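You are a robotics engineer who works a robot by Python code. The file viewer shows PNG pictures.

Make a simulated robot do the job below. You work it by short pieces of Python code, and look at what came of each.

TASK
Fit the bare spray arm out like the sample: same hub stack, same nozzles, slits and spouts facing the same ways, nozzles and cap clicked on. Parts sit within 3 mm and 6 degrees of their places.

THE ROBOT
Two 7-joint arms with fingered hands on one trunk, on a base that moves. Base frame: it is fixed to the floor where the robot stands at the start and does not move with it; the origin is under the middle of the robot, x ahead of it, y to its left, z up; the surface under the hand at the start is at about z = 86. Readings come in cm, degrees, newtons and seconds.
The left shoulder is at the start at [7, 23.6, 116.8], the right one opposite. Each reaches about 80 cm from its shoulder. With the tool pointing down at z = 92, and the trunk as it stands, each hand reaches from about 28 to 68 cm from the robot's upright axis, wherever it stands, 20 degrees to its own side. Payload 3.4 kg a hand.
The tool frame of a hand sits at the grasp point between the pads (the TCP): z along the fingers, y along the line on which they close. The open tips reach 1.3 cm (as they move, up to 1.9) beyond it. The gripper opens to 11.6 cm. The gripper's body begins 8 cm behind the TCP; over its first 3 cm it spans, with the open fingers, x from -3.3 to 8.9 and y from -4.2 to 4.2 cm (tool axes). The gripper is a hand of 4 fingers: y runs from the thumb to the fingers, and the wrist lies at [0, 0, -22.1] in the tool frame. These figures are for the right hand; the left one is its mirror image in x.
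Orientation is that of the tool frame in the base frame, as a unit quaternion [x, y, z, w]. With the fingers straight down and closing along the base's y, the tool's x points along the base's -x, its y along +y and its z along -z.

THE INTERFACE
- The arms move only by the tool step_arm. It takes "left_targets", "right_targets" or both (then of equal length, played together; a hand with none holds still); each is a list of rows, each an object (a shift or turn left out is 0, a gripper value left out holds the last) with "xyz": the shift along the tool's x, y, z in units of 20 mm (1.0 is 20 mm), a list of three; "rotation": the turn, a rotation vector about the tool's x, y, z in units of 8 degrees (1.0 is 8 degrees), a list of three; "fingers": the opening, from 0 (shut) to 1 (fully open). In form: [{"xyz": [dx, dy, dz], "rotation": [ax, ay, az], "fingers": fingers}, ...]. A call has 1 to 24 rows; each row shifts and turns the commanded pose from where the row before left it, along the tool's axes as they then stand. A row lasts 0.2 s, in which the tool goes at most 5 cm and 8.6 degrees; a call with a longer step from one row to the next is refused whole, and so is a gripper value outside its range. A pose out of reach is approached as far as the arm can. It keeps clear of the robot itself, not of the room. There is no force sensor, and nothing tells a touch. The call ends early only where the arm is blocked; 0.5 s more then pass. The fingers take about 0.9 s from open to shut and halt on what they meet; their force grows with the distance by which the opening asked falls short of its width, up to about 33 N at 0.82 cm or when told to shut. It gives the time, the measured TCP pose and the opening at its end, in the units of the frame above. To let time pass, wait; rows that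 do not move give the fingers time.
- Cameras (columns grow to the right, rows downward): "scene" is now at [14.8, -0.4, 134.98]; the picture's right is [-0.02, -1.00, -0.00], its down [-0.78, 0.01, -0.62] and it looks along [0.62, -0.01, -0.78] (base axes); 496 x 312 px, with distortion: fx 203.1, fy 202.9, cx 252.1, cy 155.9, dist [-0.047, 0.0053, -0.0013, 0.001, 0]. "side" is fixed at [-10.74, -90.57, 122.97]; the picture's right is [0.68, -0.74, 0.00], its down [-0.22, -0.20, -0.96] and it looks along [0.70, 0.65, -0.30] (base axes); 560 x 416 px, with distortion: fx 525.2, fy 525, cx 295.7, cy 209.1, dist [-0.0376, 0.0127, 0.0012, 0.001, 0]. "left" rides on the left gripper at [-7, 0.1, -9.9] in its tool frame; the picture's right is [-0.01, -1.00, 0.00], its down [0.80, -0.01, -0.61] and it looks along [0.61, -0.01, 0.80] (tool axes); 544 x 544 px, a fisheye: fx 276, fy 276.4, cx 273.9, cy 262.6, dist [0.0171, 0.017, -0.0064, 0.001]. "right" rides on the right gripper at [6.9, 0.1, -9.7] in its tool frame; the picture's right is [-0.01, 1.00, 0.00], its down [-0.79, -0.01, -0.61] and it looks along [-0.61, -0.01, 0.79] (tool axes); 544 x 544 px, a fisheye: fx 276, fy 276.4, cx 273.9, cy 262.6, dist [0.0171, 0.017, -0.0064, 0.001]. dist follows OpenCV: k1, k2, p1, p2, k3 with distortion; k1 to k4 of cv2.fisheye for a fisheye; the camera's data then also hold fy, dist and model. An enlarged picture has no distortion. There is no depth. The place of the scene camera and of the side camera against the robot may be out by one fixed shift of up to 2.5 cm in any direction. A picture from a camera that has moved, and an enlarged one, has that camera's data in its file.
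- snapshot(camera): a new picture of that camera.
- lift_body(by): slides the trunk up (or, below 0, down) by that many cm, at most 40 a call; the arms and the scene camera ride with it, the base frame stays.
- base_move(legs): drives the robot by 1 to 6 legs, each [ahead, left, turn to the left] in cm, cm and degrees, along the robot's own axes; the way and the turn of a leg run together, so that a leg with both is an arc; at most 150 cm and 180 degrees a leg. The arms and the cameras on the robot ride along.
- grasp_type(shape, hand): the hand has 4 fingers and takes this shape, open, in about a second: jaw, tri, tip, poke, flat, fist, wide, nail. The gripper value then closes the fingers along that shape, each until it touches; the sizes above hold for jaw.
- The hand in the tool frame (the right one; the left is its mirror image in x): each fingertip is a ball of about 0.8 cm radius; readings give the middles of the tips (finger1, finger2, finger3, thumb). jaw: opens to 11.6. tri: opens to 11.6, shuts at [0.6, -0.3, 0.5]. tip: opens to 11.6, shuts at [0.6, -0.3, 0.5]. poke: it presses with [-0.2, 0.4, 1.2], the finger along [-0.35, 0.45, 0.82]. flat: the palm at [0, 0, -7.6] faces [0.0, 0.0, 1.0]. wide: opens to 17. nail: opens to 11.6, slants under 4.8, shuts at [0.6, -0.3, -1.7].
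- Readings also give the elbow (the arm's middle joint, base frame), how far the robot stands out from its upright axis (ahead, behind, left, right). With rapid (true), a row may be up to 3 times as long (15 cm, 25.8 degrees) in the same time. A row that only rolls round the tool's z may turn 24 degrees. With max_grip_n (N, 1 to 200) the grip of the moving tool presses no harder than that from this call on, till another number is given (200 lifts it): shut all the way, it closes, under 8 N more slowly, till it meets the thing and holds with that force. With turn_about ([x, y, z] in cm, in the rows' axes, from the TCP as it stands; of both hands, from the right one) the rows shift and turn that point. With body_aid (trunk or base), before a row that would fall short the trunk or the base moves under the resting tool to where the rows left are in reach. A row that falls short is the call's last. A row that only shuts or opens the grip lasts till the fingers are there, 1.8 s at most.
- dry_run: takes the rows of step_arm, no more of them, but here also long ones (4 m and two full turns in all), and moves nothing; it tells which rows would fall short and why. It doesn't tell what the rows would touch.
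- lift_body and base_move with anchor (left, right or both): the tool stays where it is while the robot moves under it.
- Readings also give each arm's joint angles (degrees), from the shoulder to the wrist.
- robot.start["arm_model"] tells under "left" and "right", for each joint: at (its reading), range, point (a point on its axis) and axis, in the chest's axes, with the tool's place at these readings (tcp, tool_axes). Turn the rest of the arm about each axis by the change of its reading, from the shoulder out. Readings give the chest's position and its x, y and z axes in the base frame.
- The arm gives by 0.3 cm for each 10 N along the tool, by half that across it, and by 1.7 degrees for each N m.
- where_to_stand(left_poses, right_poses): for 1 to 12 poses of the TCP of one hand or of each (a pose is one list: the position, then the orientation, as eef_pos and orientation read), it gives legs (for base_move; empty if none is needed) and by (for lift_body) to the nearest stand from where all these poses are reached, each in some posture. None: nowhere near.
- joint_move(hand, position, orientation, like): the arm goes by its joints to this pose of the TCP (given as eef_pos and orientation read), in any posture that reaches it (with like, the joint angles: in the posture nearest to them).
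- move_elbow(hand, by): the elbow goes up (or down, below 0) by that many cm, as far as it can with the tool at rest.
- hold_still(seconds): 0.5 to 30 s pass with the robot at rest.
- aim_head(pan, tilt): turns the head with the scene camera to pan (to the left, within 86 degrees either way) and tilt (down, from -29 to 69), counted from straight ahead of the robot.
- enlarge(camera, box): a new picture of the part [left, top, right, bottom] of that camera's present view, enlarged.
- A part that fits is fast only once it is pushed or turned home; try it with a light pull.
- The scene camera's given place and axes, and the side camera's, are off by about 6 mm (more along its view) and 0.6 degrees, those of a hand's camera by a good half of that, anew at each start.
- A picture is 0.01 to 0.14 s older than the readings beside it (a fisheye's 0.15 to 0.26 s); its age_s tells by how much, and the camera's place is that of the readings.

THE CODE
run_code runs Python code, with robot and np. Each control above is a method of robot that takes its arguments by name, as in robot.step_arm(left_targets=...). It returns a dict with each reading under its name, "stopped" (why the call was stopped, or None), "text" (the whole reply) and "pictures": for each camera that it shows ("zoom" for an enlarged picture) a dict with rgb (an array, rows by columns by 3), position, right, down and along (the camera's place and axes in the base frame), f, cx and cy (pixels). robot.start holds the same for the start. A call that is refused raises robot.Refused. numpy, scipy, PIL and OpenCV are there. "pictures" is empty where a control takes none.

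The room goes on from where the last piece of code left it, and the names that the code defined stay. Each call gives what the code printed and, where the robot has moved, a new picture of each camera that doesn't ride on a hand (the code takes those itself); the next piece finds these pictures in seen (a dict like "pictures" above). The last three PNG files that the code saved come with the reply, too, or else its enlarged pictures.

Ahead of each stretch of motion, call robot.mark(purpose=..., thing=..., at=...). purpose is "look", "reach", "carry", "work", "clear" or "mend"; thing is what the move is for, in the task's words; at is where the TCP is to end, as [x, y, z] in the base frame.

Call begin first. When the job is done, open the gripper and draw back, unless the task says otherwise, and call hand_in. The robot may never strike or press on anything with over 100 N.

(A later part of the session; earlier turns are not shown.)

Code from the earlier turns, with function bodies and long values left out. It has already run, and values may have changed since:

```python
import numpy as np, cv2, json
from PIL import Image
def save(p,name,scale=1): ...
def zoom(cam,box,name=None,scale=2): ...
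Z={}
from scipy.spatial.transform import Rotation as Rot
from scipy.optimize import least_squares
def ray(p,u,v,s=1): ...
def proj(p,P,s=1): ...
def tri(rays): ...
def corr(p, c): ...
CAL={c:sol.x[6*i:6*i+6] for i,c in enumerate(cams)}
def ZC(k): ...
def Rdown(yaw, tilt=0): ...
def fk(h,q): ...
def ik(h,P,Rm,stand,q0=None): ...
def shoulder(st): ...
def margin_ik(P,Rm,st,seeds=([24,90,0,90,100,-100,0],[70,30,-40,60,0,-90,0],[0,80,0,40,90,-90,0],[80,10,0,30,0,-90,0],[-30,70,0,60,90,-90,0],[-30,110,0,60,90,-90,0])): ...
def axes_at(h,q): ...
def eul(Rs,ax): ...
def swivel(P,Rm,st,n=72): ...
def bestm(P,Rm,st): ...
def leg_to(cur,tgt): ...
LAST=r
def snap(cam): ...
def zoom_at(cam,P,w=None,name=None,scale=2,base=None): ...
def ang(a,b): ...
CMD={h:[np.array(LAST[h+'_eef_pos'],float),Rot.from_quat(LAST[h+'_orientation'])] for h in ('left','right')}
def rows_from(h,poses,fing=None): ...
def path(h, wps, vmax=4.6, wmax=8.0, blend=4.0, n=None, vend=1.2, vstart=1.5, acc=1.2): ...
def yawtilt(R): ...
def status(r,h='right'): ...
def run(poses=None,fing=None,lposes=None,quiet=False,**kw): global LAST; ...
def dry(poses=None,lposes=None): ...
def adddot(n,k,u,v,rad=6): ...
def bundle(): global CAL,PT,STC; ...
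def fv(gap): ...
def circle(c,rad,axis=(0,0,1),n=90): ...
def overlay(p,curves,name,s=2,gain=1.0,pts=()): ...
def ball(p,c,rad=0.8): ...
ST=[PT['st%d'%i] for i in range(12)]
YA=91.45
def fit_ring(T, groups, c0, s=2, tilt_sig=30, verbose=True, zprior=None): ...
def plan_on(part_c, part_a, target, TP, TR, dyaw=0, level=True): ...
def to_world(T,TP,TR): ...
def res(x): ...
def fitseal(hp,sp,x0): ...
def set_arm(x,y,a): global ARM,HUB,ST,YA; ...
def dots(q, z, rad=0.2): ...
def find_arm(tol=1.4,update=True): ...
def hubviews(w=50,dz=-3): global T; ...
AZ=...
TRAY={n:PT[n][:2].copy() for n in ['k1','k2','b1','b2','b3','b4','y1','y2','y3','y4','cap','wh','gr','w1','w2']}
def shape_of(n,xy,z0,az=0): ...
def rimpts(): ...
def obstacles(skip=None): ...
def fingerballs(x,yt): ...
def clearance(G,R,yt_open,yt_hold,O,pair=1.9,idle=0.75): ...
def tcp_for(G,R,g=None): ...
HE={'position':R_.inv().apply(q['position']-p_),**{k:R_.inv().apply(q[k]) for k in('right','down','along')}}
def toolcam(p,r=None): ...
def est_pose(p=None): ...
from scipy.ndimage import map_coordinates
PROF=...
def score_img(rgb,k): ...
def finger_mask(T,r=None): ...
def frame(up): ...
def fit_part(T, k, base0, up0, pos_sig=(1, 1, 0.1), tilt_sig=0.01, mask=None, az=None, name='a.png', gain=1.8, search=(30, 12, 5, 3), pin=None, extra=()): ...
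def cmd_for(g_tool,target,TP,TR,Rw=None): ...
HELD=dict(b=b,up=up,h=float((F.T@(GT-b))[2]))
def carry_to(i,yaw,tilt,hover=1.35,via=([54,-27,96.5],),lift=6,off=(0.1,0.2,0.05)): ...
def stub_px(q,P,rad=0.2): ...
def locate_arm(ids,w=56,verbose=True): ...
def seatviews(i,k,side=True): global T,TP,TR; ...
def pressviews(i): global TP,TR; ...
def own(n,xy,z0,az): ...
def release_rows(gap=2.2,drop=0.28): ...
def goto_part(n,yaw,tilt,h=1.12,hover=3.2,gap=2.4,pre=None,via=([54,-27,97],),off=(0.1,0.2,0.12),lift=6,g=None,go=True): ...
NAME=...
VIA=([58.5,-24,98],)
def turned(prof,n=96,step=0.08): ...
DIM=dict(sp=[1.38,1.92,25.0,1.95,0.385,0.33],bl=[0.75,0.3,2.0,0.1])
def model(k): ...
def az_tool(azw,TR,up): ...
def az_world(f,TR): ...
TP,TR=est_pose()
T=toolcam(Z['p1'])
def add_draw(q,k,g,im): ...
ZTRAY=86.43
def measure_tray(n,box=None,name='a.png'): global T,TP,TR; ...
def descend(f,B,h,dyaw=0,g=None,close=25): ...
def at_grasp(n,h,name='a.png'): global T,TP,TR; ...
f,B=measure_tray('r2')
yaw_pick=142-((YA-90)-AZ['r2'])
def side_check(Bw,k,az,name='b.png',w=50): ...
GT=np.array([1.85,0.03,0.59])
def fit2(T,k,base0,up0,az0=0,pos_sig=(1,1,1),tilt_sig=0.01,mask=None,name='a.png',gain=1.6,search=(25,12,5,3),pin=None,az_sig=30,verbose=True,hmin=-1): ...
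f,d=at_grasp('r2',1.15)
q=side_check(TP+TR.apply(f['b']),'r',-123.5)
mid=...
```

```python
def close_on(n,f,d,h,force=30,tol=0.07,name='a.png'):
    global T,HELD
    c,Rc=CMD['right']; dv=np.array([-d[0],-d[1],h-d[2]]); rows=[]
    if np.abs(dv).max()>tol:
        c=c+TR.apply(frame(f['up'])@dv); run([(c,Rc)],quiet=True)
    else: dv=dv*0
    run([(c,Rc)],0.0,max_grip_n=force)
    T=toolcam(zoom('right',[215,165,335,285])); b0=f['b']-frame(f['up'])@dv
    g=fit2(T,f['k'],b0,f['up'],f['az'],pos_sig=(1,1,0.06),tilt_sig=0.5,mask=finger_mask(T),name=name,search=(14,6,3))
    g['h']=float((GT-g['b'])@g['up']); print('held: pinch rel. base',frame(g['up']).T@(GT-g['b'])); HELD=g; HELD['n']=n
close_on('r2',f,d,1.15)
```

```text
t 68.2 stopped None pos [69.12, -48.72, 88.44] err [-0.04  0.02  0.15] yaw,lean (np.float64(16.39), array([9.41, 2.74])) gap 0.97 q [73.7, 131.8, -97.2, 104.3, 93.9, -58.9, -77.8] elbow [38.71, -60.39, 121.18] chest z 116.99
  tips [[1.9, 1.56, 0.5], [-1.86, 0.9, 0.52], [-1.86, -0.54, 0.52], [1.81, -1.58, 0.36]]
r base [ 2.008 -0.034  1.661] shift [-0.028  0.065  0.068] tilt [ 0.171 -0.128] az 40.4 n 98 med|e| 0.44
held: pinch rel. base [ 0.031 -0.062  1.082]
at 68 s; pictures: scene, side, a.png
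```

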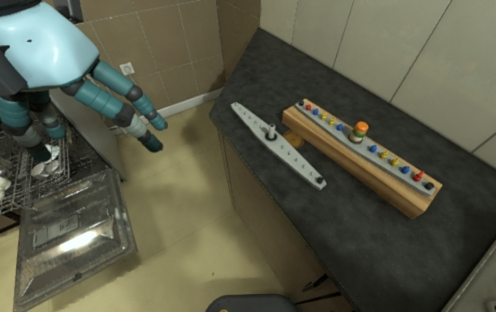

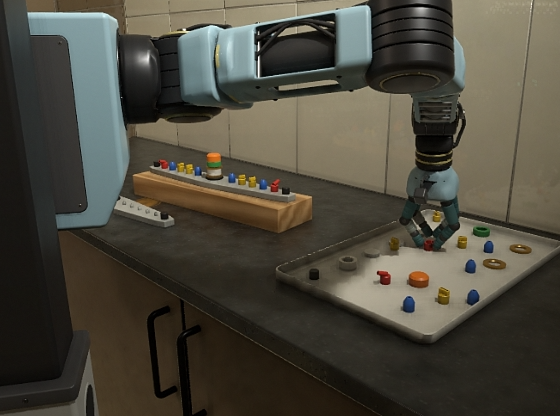

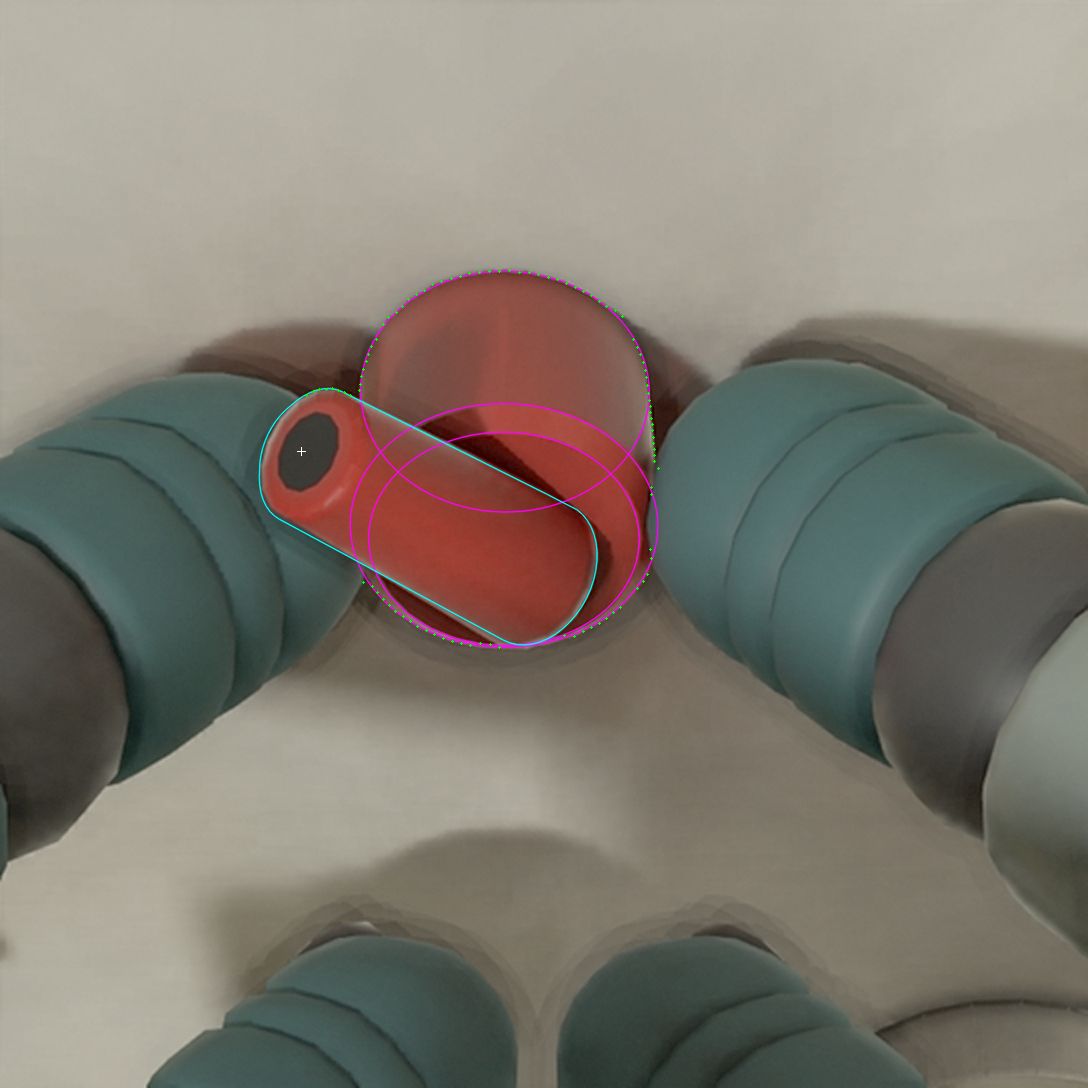

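```python
def carry(i,yaw,tilt,hover=1.35,via=VIA,lift=6,off=(0.15,0.15,0.05),target=None,what=None):
    c,Rc=CMD['right']; R=Rdown(yaw,tilt); tgt=tcp_for((ST[i] if target is None else np.array(target))+[0,0,hover],R,HELD['b'])-np.array(off)
    y0=yawtilt(Rc)[0]; t0=np.degrees(np.arccos(np.clip(-Rc.apply([0,0,1])[2],-1,1)))
    if abs(yaw-y0)>200: y0+=360*np.sign(yaw-y0)
    P=[c+[0,0,lift]]+[np.array(v,float) for v in via]+[tgt+[0.4,-1.2,4.0]]
    L=np.r_[0,np.cumsum(np.linalg.norm(np.diff(P,axis=0),axis=1))]; L/=L[-1]
    pp=path('right',[(P[0],Rc)]+[(p,Rdown(y0+(yaw-y0)*l,t0+(tilt-t0)*l)) for p,l in zip(P[1:],L[1:])]+[(tgt,R)],vstart=0.6,vend=0.7,acc=0.9,blend=4)
    d=robot.dry_run(right_targets=rows_from('right',pp[::-1][::int(np.ceil(len(pp)/24))][::-1]))
    if 'every row' not in d['text']: print(d['text']); return False
    robot.mark(purpose='carry',thing=what or NAME[HELD['k']]+' onto its stub',at=[float(x) for x in tgt-[0,0,hover]])
    if len(pp)>24:
        k=len(pp)-24; run(pp[:k],quiet=True); pp=pp[k:]
    run(pp); return True
def slit_az(T,f):
    # direction of the dark slit, in the frame of T
    c=f['b']+f['up']*2.02; uv=proj(T,circle(c,0.72,f['up'])); m=np.zeros(T['rgb'].shape[:2],np.uint8)
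    R_=np.stack([f['dir'],np.cross(f['up'],f['dir']),f['up']],1); cv2.fillPoly(m,[np.round(proj(T,c+np.array([[-.7,-.22,0],[.7,-.22,0],[.7,.22,0],[-.7,.22,0]])@R_.T)).astype(np.int32)],1)
    g=T['rgb'][...,0].astype(float); th=(np.percentile(g[m>0],10)+np.percentile(g[m>0],80))/2
    n,lab,st,_=cv2.connectedComponentsWithStats(((g<th)&(m>0)).astype(np.uint8)); yy,xx=np.where(lab==1+st[1:,4].argmax())
    D=((xx-T['cx'])/T['f'])[:,None]*T['right']+((yy-T['cy'])/T['f'])[:,None]*T['down']+T['along']
    P=T['position']+D*(((c-T['position'])@f['up'])/(D@f['up']))[:,None]; w,V=np.linalg.eigh(np.cov(P.T)); d=V[:,2]*np.sign(V[:,2]@f['dir'])
    return d,R_.T@(P.mean(0)-c),np.sqrt(12*w[1:])
def tip_az(T,f):
    c=f['b']+f['up']*DIM['sp'][1]; P=c+f['dir']*DIM['sp'][0]; u,v=proj(T,P)[0]
    g=T['rgb'][...,0].astype(float); yy,xx=np.mgrid[:g.shape[0],:g.shape[1]]; rp=0.3*T['f']/np.linalg.norm(P-T['position']); m=np.hypot(xx-u,yy-v)<rp
    gg=(T['rgb'][...,0].astype(float)-T['rgb'][...,1]); th=(np.percentile(gg[m],10)+np.percentile(gg[m],85))/2
    n,lab=cv2.connectedComponents(((gg<th)&m).astype(np.uint8)); mm=lab==lab[int(round(v)),int(round(u))]
    o,d=ray(T,xx[mm].mean(),yy[mm].mean()); P=o+d*((c-o)@f['up'])/(d@f['up']); return (P-c)/np.linalg.norm(P-c),np.linalg.norm(P-c)
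def held_now(i,box=(215,150,335,270),tilt_sig=4,name='a.png',ids=None,pin_sig=(0.1,0.3,0.06)):
    global T,TP,TR
    TP,TR=locate_arm(ids or [j for j in range(12) if abs(j-i)<6]); T=toolcam(zoom('right',list(box))); k=HELD['k']
    mk=finger_mask(T)
    if k=='r':
        R_=np.stack([HELD['dir'],np.cross(HELD['up'],HELD['dir']),HELD['up']],1); hl=cv2.convexHull(proj(T,HELD['b']+model('r')[1]@R_.T).astype(np.float32)).astype(np.int32)
        cv2.fillPoly(mk,[hl],0); cv2.polylines(mk,[hl],True,0,24)
    f=fit2(T,k,HELD['b'],HELD['up'],HELD['az'],pos_sig=(1,1,1),tilt_sig=tilt_sig,mask=mk,name=name,pin=(HELD['b']+HELD['up']*HELD['h'],HELD['h'],pin_sig),search=(22,10,5))
    if k=='y':
        d,o,s=slit_az(T,f); print('outline az',round(az_world(f,TR),1),'slit offset',o,'size',s); f['dir']=d
    if k=='r':
        d,l=tip_az(T,f); print('tip-hole az',round(az_world({'dir':d},TR),1),'len',round(l,2))
    f['h']=float((GT-f['b'])@f['up']); f['n']=HELD['n']
    print('base - stub top',TP+TR.apply(f['b'])-ST[i],'axis lean deg',np.degrees(TR.apply(f['up'])[:2]),'az',round(az_world(f,TR),1),'want',round(YA-90,1),'pinch h',round(f['h'],2),'TP-CMD',TP-CMD['right'][0])
    return f
TP,TR=est_pose(); yaw=yawtilt(CMD['right'][1])[0]+((YA-90)-az_world(HELD,TR)); print(yaw)
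if carry(10,yaw,10):
    f=held_now(10)
    Z['d8']=zoom_at('side',ST[10]+[0,0,1.2],60); overlay(Z['d8'],[],'b.png',gain=1.6); save(snap('right'),'c.png',1.5)
```

```text
141.53008990955897
t 73.4 stopped None pos [42.69, 1.36, 91.64] err [-0.22  0.23  0.25] yaw,lean (np.float64(141.7), array([-7.5 ,  6.23])) gap 0.0 q [70.6, 50.9, -73.6, 110.0, 83.3, -86.3, -117.9] elbow [54.96, -30.31, 111.43] chest z 116.87
  tips [[1.92, 0.41, 0.36], [-1.86, 0.48, 0.53], [-1.91, -0.5, 0.55], [1.79, -0.46, 0.28]]
stubs [(5, 1.39, 0.26), (6, 342.69, 0.96), (7, 273.98, 0.71), (8, 1.63, 0.63), (9, 2.26, 0.31), (10, 0.92, 0.25)] used [10] dpose [ 0.23  -0.13  -0.02   0.     0.003  0.   ] maxres 0.0
r base [ 2.271 -0.102  1.617] shift [ 0.266  0.068 -0.003] tilt [-0.082 -5.832] az 34.9 n 90 med|e| 0.82
tip-hole az -50.2 len 1.4
base - stub top [ 0.055 -0.134  1.498] axis lean deg [-4.911  3.542] az -3.3 want 1.8 pinch h 1.1 TP-CMD [-0.059  0.122  0.193]
at 73 s; pictures: scene, side, a.png, b.png, c.png
```

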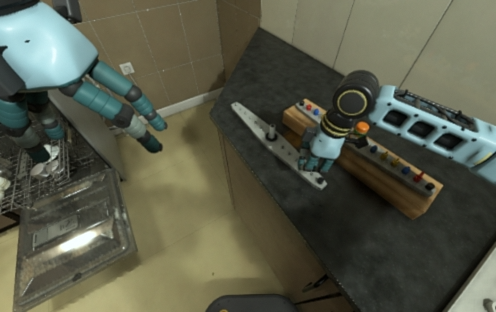

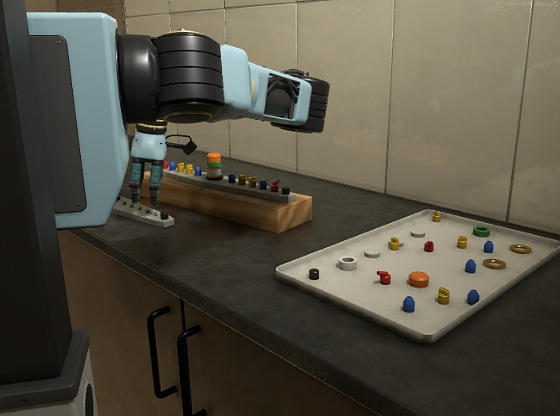

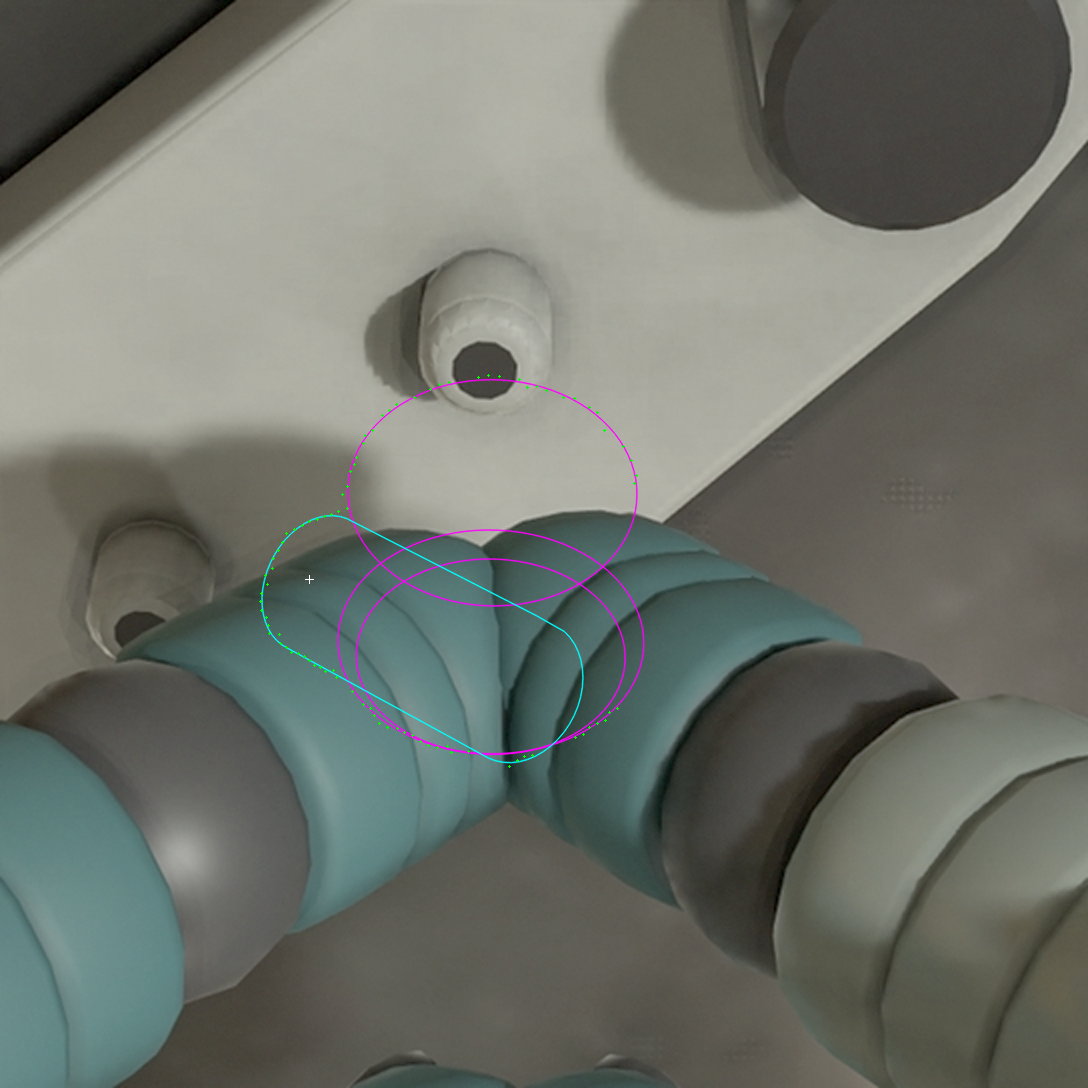

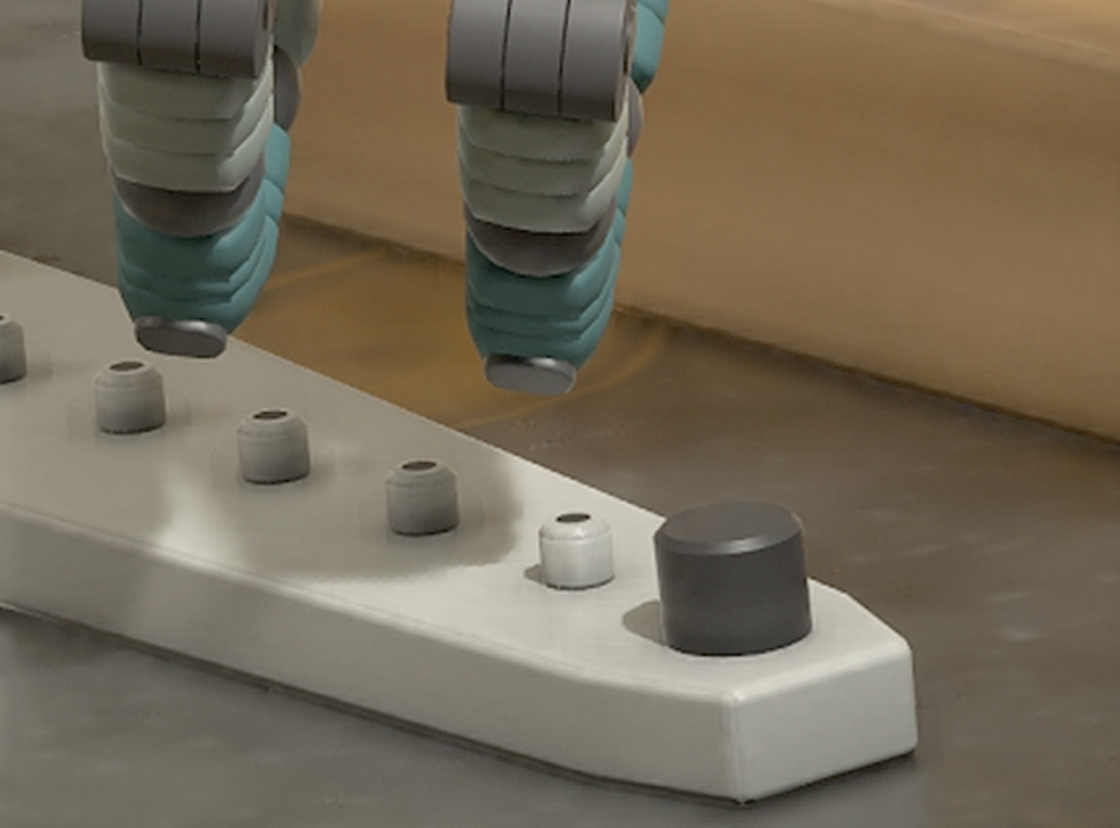

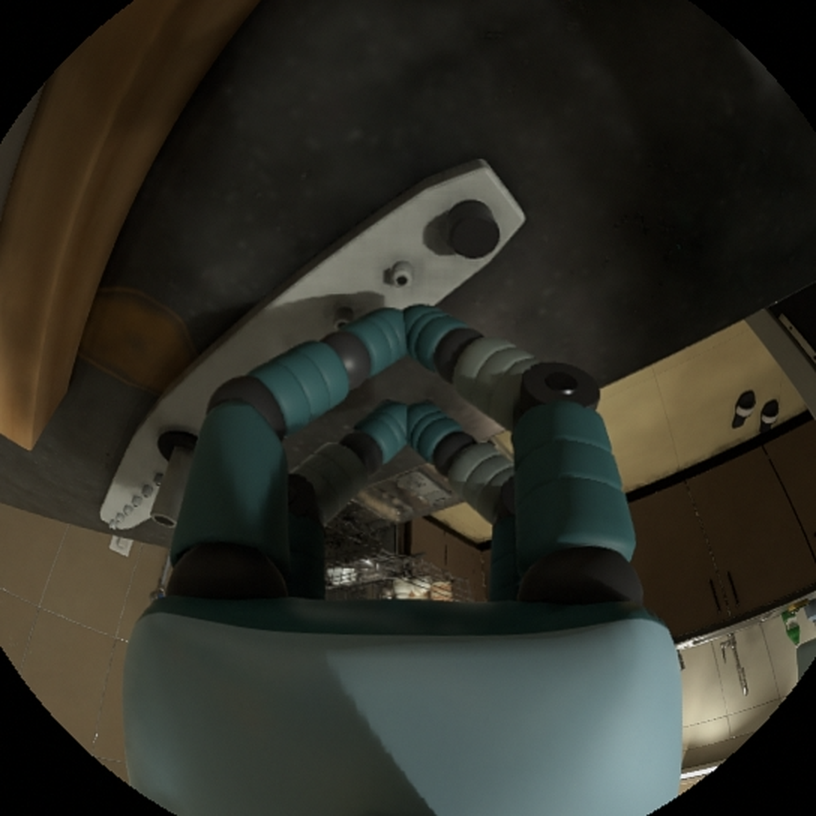

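```python
q=corr(zoom_at('side',[*TRAY['r2'],87.2],70,'a.png'),CAL['side'])
g=fit2(q,'r',np.array([67.21,-49.17,86.48]),[0,0,1],-123,pos_sig=(1,1,.02),name='b.png',search=(60,30,12,5))
g0=fit2(ZC('d4'),'r',np.array([67.21,-49.17,86.48]),[0,0,1],-123,pos_sig=(1,1,.02),name=None,search=(20,12,5))
```

```text
r base [ 67.114 -49.48   86.479] shift [-0.096 -0.31  -0.001] tilt [ 0. -0.] az -138.1 n 116 med|e| 0.23
r base [ 67.403 -49.127  86.48 ] shift [ 0.193  0.043 -0.   ] tilt [ 0. -0.] az -124.5 n 98 med|e| 0.14
at 73 s; pictures: a.png, b.png
```

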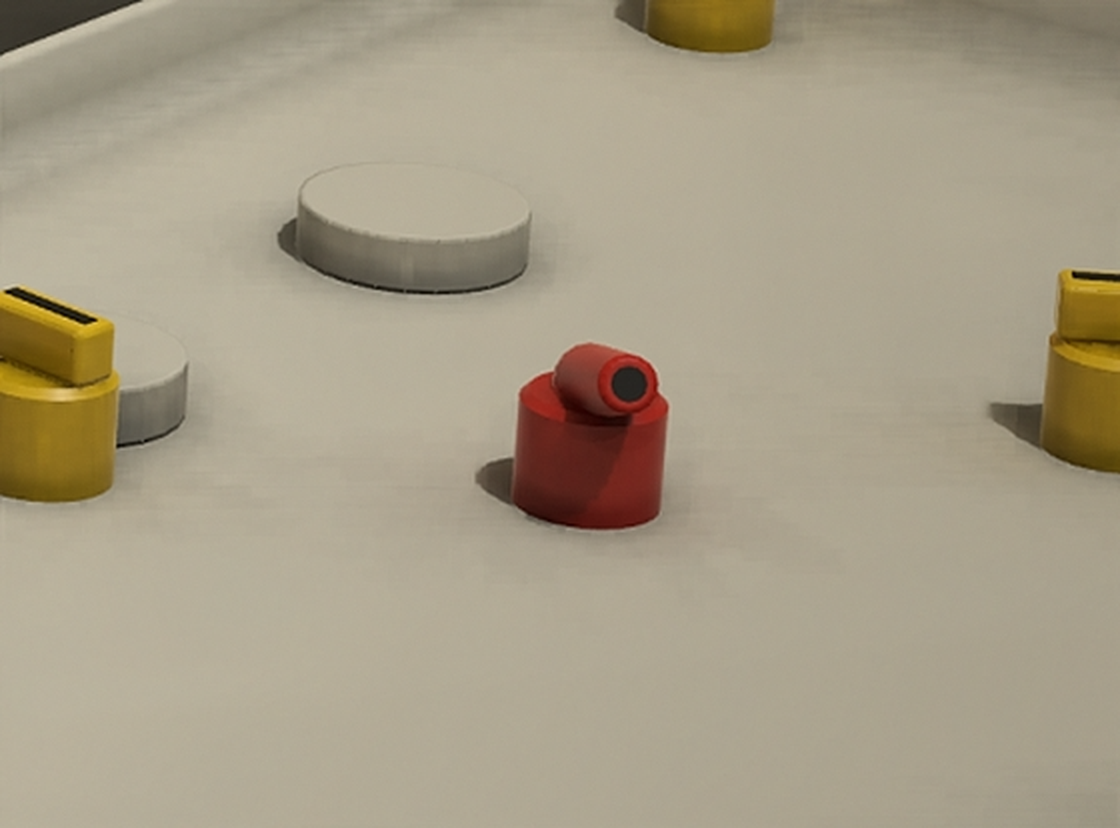

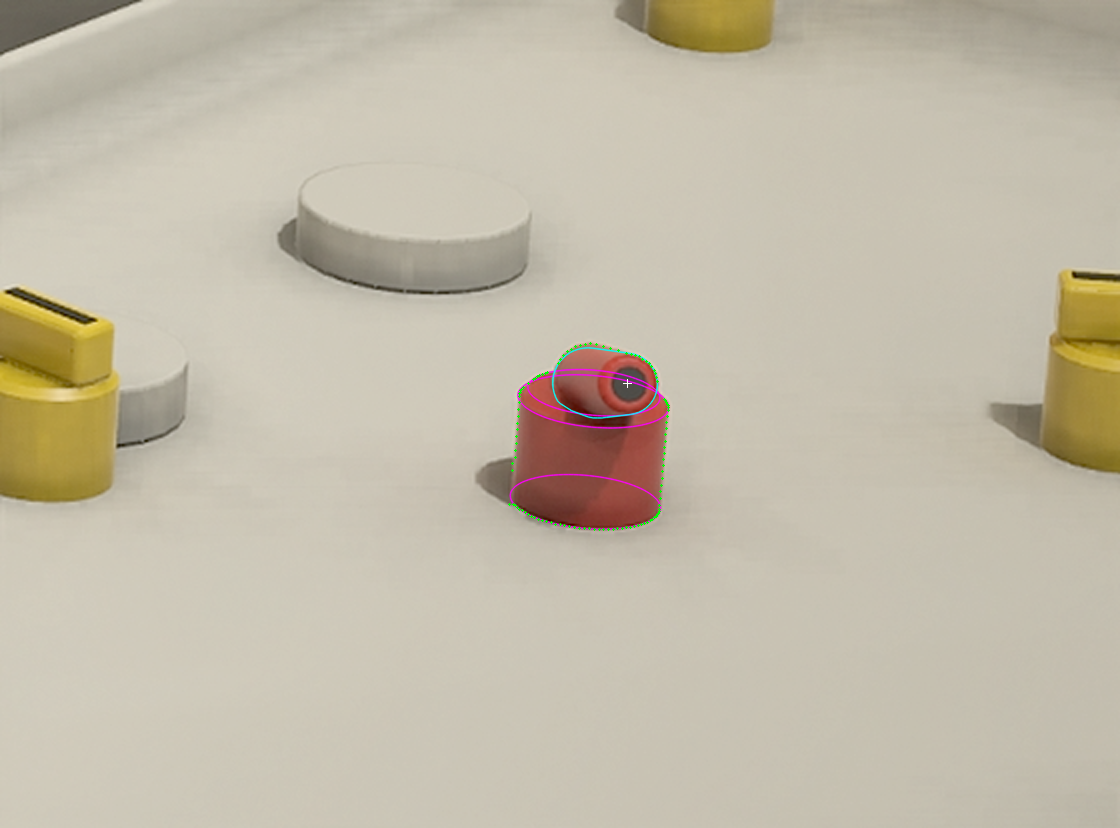

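```python
TRAY['r2']=TRAY['r2']+[-0.33,-0.4]; AZ['r2']=-137.5
_mark=robot.mark
def goto_part(n,yaw,tilt,h=1.0,hover=3.0,gap=2.4,pre=None,via=VIA,off=(0.0,0.15,0.1),lift=6,g=None,go=True,purpose='reach'):
    pre=pre or ([],[]); keep=list(CMD['right'])
    if pre[0]: CMD['right']=[pre[0][-1][0],pre[0][-1][1]]
    c,Rc=CMD['right']; R=Rdown(yaw,tilt); tgt=tcp_for([*TRAY[n],ZTRAY+h+hover],R,g)-np.array(off)
    d=np.array(via[-1],float)-tgt; d[2]=0; d/=np.linalg.norm(d)
    y0=yawtilt(Rc)[0]; t0=np.degrees(np.arccos(np.clip(-Rc.apply([0,0,1])[2],-1,1)))
    if y0<-150: y0+=360
    P=[c+[0,0,lift]]+[np.array(v,float) for v in via]+[tgt+2*d+[0,0,3.0]]
    L=np.r_[0,np.cumsum(np.linalg.norm(np.diff(P,axis=0),axis=1))]; L/=L[-1]
    pp=path('right',[(P[0],Rc)]+[(p,Rdown(y0+(yaw-y0)*l,t0+(tilt-t0)*l)) for p,l in zip(P[1:],L[1:])]+[(tgt,R)],vstart=0.8,vend=0.9,acc=1.0,blend=4)
    CMD['right']=keep; al=pre[0]+pp
    d=robot.dry_run(right_targets=rows_from('right',al[::-1][::int(np.ceil(len(al)/24))][::-1]))
    if 'every row' not in d['text']: print(d['text']); return False
    if not go: print('ok',len(pp)); return True
    if pre[0]: run(*pre,quiet=True)
    robot.mark(purpose=purpose,thing=NAME[n[0] if n not in NAME else n],at=[float(x) for x in tgt-[0,0,hover]])
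    fg=[None]*3+[fv(gap)]*(len(pp)-3)
    if len(pp)>24:
        k=len(pp)-24; run(pp[:k],fg[:k],quiet=True); pp=pp[k:]; fg=fg[k:]
    run(pp,fg); return True
if goto_part('r2',145-(YA-90-AZ['r2']),10,lift=4,purpose='mend'):
    f,B=measure_tray('r2'); AZ['r2']=az_world(f,TR); TRAY['r2']=B[:2]
```

```text
t 78.6 stopped None pos [69.07, -49.37, 91.33] err [ 0.17 -0.05  0.1 ] yaw,lean (np.float64(5.52), array([10.01,  1.05])) gap 2.27 q [71.1, 134.4, -91.6, 106.1, 94.8, -62.5, -66.9] elbow [37.94, -60.29, 122.32] chest z 116.67
  tips [[1.94, 1.97, 0.54], [-1.93, 2.0, 0.38], [-1.84, -1.98, 0.48], [1.82, -2.03, 0.52]]
r base [2.569 0.044 4.455] shift [-0.098  0.202  0.057] tilt [ 0. -0.] az 36.3 n 124 med|e| 0.21
r2 at [ 67.299 -49.505  86.487] az -138.2 TP-CMD [ 0.149 -0.067  0.091]
at 79 s; pictures: scene, side, a.png
```

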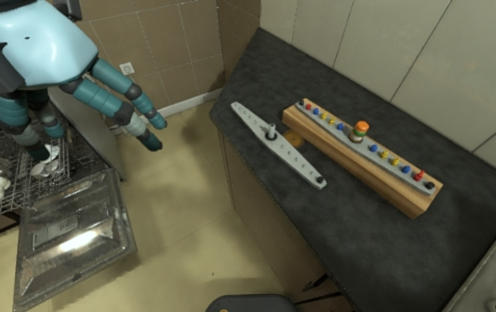

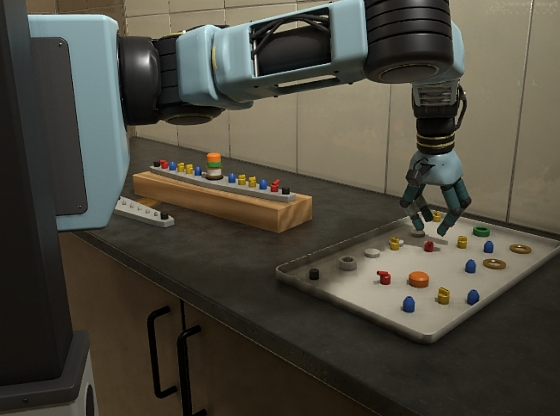

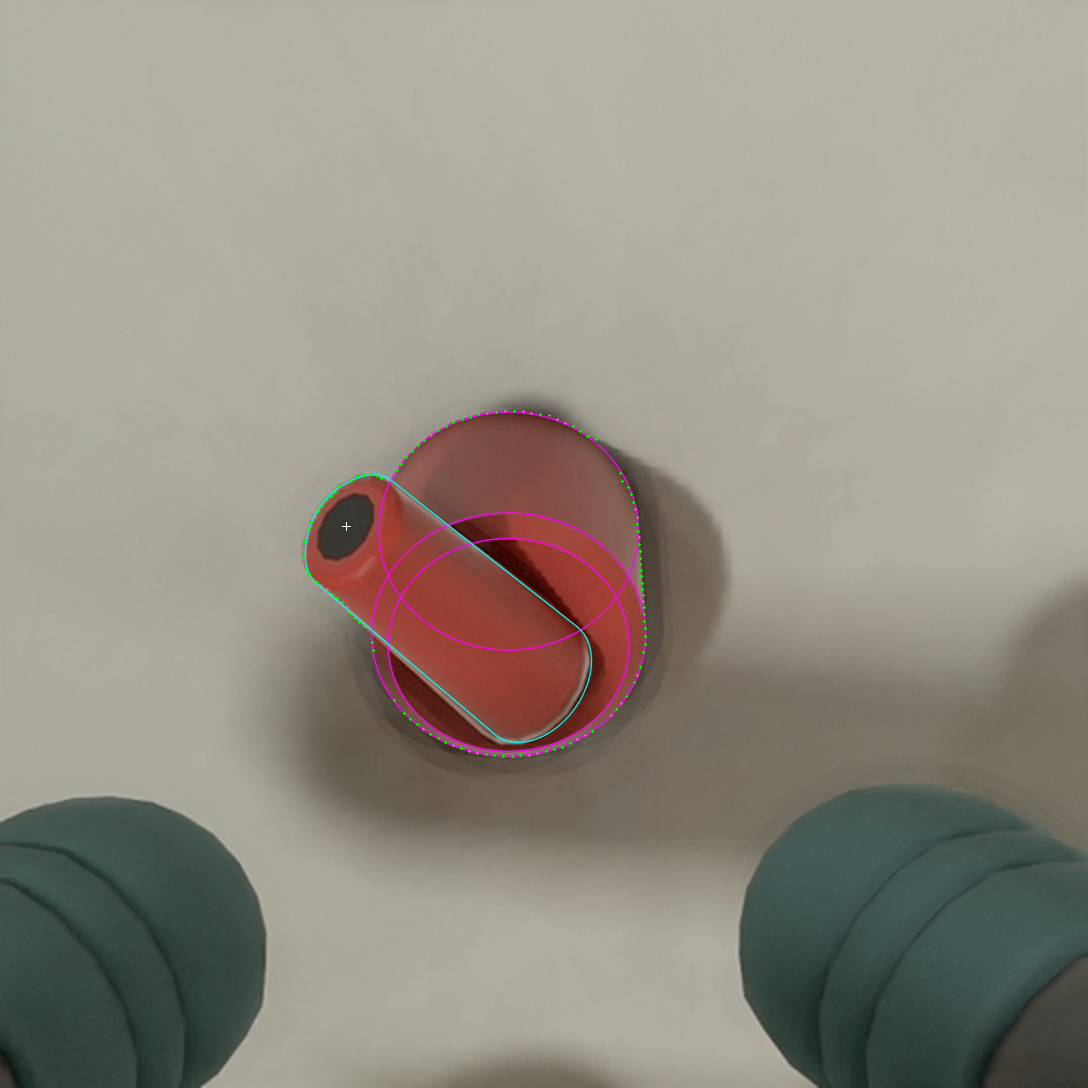

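```python
def close_on(n,f,d,h,force=12,tol=0.08,name='a.png',wait=3):
    global T,HELD
    c,Rc=CMD['right']; dv=np.array([-d[0],-d[1],h-d[2]])
    if np.abs(dv).max()>tol:
        c=c+TR.apply(frame(f['up'])@dv); run([(c,Rc)],quiet=True)
    else: dv=dv*0
    run([(c,Rc)]*(1+wait),[0.0]+[None]*wait,max_grip_n=force)
    T=toolcam(zoom('right',[215,165,335,285])); b0=f['b']-frame(f['up'])@dv
    g=fit2(T,f['k'],b0,f['up'],f['az'],pos_sig=(1,1,0.1),tilt_sig=2,mask=held_mask(T,dict(f,b=b0)),name=name,search=(14,6,3))
    g['h']=float((GT-g['b'])@g['up']); print('held: pinch rel. base',frame(g['up']).T@(GT-g['b'])); HELD=g; HELD['n']=n
def held_mask(T,f):
    mk=finger_mask(T)
    if f['k'] in('r','y'):
        R_=np.stack([f['dir'],np.cross(f['up'],f['dir']),f['up']],1); M=model(f['k'])[1]; M=M[M[:,2]>1.6]
        hl=cv2.convexHull(proj(T,f['b']+M@R_.T).astype(np.float32)).astype(np.int32)
        if f['k']=='r': cv2.fillPoly(mk,[hl],0); cv2.polylines(mk,[hl],True,0,16)
    return mk
descend(f,B,0.95)
f,d=at_grasp('r2',0.95,name=None)
close_on('r2',f,d,0.95)
Z['d8']=zoom_at('side',B+[0,0,1],50); overlay(Z['d8'],[],'b.png',gain=1.6)
```

```text
t 80.5 stopped None pos [68.94, -49.33, 88.23] err [ 0.08 -0.03 -0.02] yaw,lean (np.float64(5.63), array([9.78, 1.05])) gap 2.27 q [71.3, 132.3, -96.5, 105.2, 93.1, -57.9, -66.1] elbow [38.76, -59.98, 121.82] chest z 116.67
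  tips [[1.94, 1.97, 0.54], [-1.93, 2.0, 0.38], [-1.84, -1.98, 0.48], [1.82, -2.03, 0.52]]
r base [2.031 0.005 1.621] shift [-0.     0.023 -0.097] tilt [-0.     0.001] az 37.8 n 118 med|e| 0.5
pinch rel. base [ 0.    -0.023  1.047] az -136.7
t 82.8 stopped None pos [68.99, -49.2, 88.2] err [0.12 0.13 0.05] yaw,lean (np.float64(5.63), array([9.78, 1.05])) gap 0.67 q [71.2, 132.2, -96.6, 105.2, 93.0, -57.7, -66.0] elbow [38.77, -60.18, 121.58] chest z 116.67
  tips [[1.92, 1.45, 0.5], [-1.87, 0.74, 0.33], [-1.94, -0.37, 0.32], [1.8, -1.06, 0.43]]
r base [2.03  0.11  1.549] shift [ 0.012 -0.082 -0.025] tilt [0.178 0.36 ] az 41.4 n 109 med|e| 0.32
held: pinch rel. base [-0.018  0.085  0.975]
at 83 s; pictures: scene, side, a.png, b.png
```

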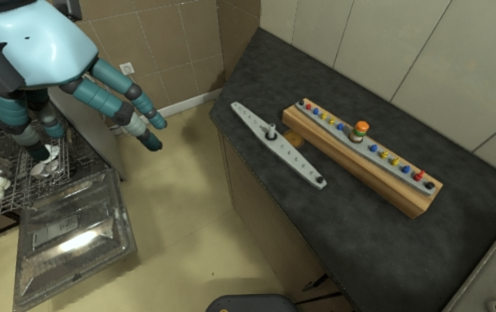

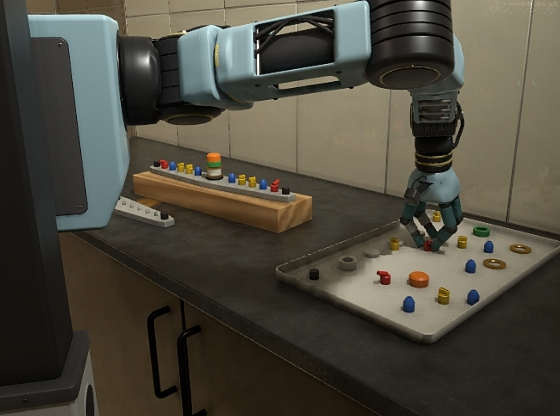

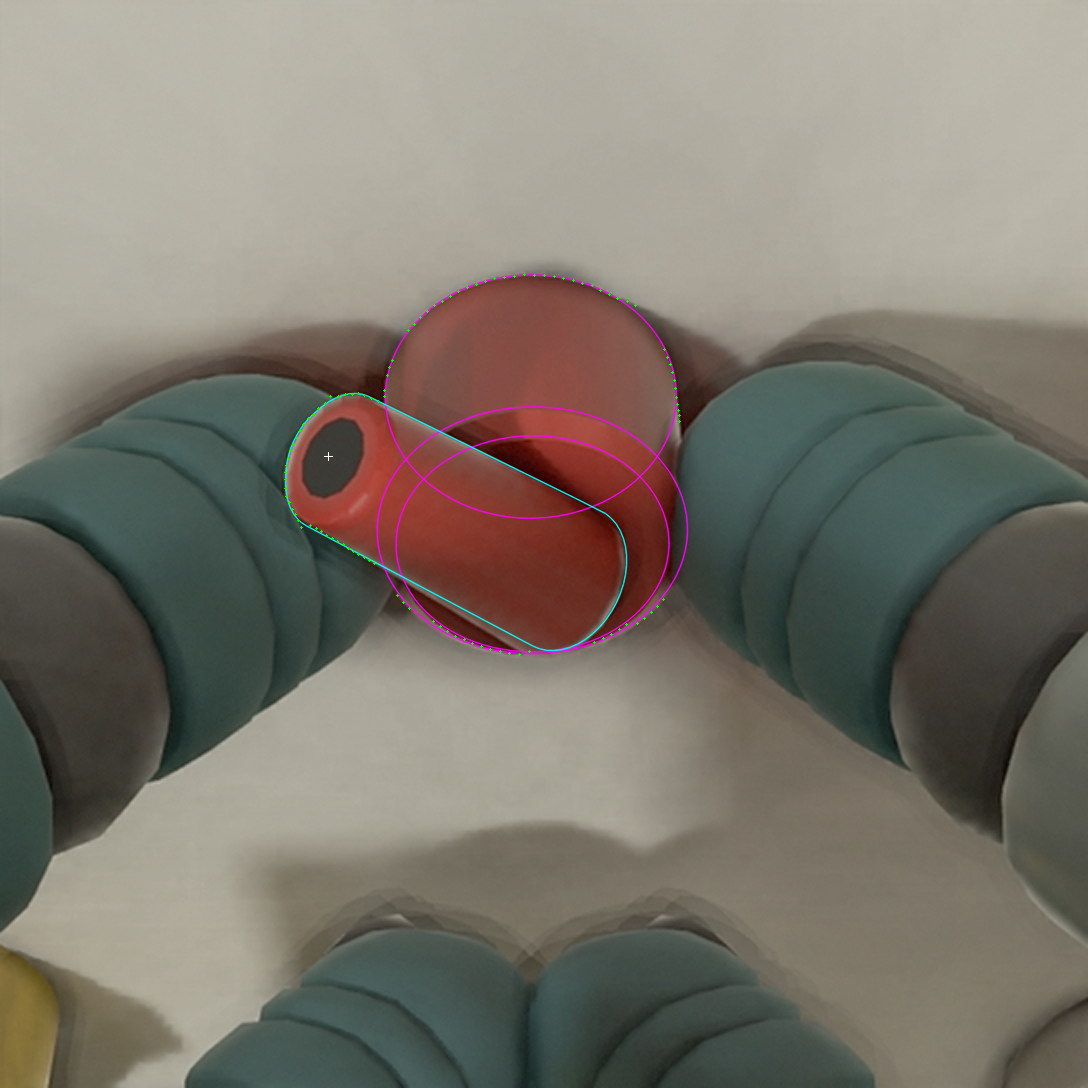

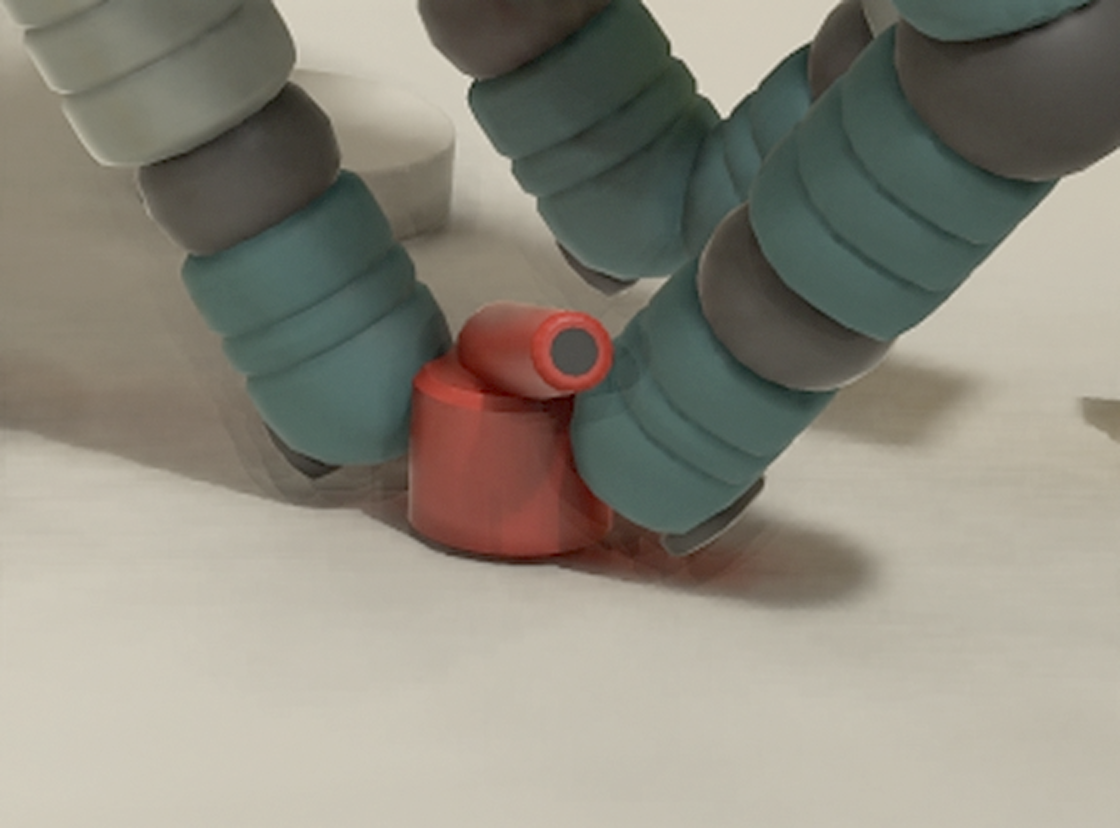

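```python
def lift_check(dz=3.0,name='c.png'):
    global T,HELD
    robot.mark(purpose='carry',thing=NAME[HELD['k']],at=[float(x) for x in CMD['right'][0]+[0,0,dz]])
    c,Rc=CMD['right']; run([(c+[0,0,z*dz],Rc) for z in(0.08,0.25,0.55,1.0)],quiet=True)
    t=LAST['right_fingertips']; w=t[0][1]-t[3][1]
    T=toolcam(zoom('right',[215,165,335,285]))
    g=fit2(T,HELD['k'],HELD['b'],HELD['up'],HELD['az'],pos_sig=(1,1,0.1),tilt_sig=3,mask=held_mask(T,HELD),name=name,search=(14,6,3))
    mv=np.linalg.norm(g['b']-HELD['b']); print('tip distance',round(w,2),'moved',round(mv,2))
    if w>2.1 and mv<0.35:
        g['h']=float((GT-g['b'])@g['up']); g['n']=HELD['n']; HELD=g; return True
    return False
if lift_check():
    TP,TR=est_pose(); yaw=yawtilt(CMD['right'][1])[0]+((YA-90)-az_world(HELD,TR)); print(yaw)
    if carry(10,yaw,10,lift=3.5,off=(0,0.13,0.15)):
        f=held_now(10)
        Z['d8']=zoom_at('side',ST[10]+[0,0,1.2],60); overlay(Z['d8'],[],'b.png',gain=1.6)
```

```text
r base [2.018 0.131 1.465] shift [ 0.002 -0.02   0.084] tilt [ 0.493 -0.802] az 40.9 n 90 med|e| 0.24
tip distance 2.51 moved 0.09
141.05078712944945
t 89.6 stopped None pos [43.0, 1.44, 91.29] err [-0.14  0.12  0.19] yaw,lean (np.float64(141.06), array([-7.9 ,  6.42])) gap 0.59 q [70.0, 51.0, -72.9, 109.4, 83.2, -86.2, -118.2] elbow [54.99, -30.25, 110.81] chest z 116.8
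  tips [[1.98, 1.35, 0.41], [-1.87, 0.74, 0.33], [-1.94, -0.37, 0.32], [1.75, -1.27, 0.4]]
stubs [(5, 0.87, 0.26), (6, 3.3, 0.98), (7, 282.77, 0.78), (8, 0.87, 0.74), (9, 1.63, 0.14), (10, 2.7, 0.24)] used [5] dpose [ 0.099 -0.024 -0.017 -0.008  0.011  0.246] maxres 0.0
r base [2.024 0.085 1.413] shift [0.016 0.046 0.049] tilt [-1.225  1.301] az 46.1 n 99 med|e| 0.25
tip-hole az 5.9 len 1.4
base - stub top [0.009 0.031 1.371] axis lean deg [ 1.149 -0.368] az 6.8 want 1.8 pinch h 0.84 TP-CMD [-0.022  0.136  0.128]
at 90 s; pictures: scene, side, c.png, a.png, b.png
```

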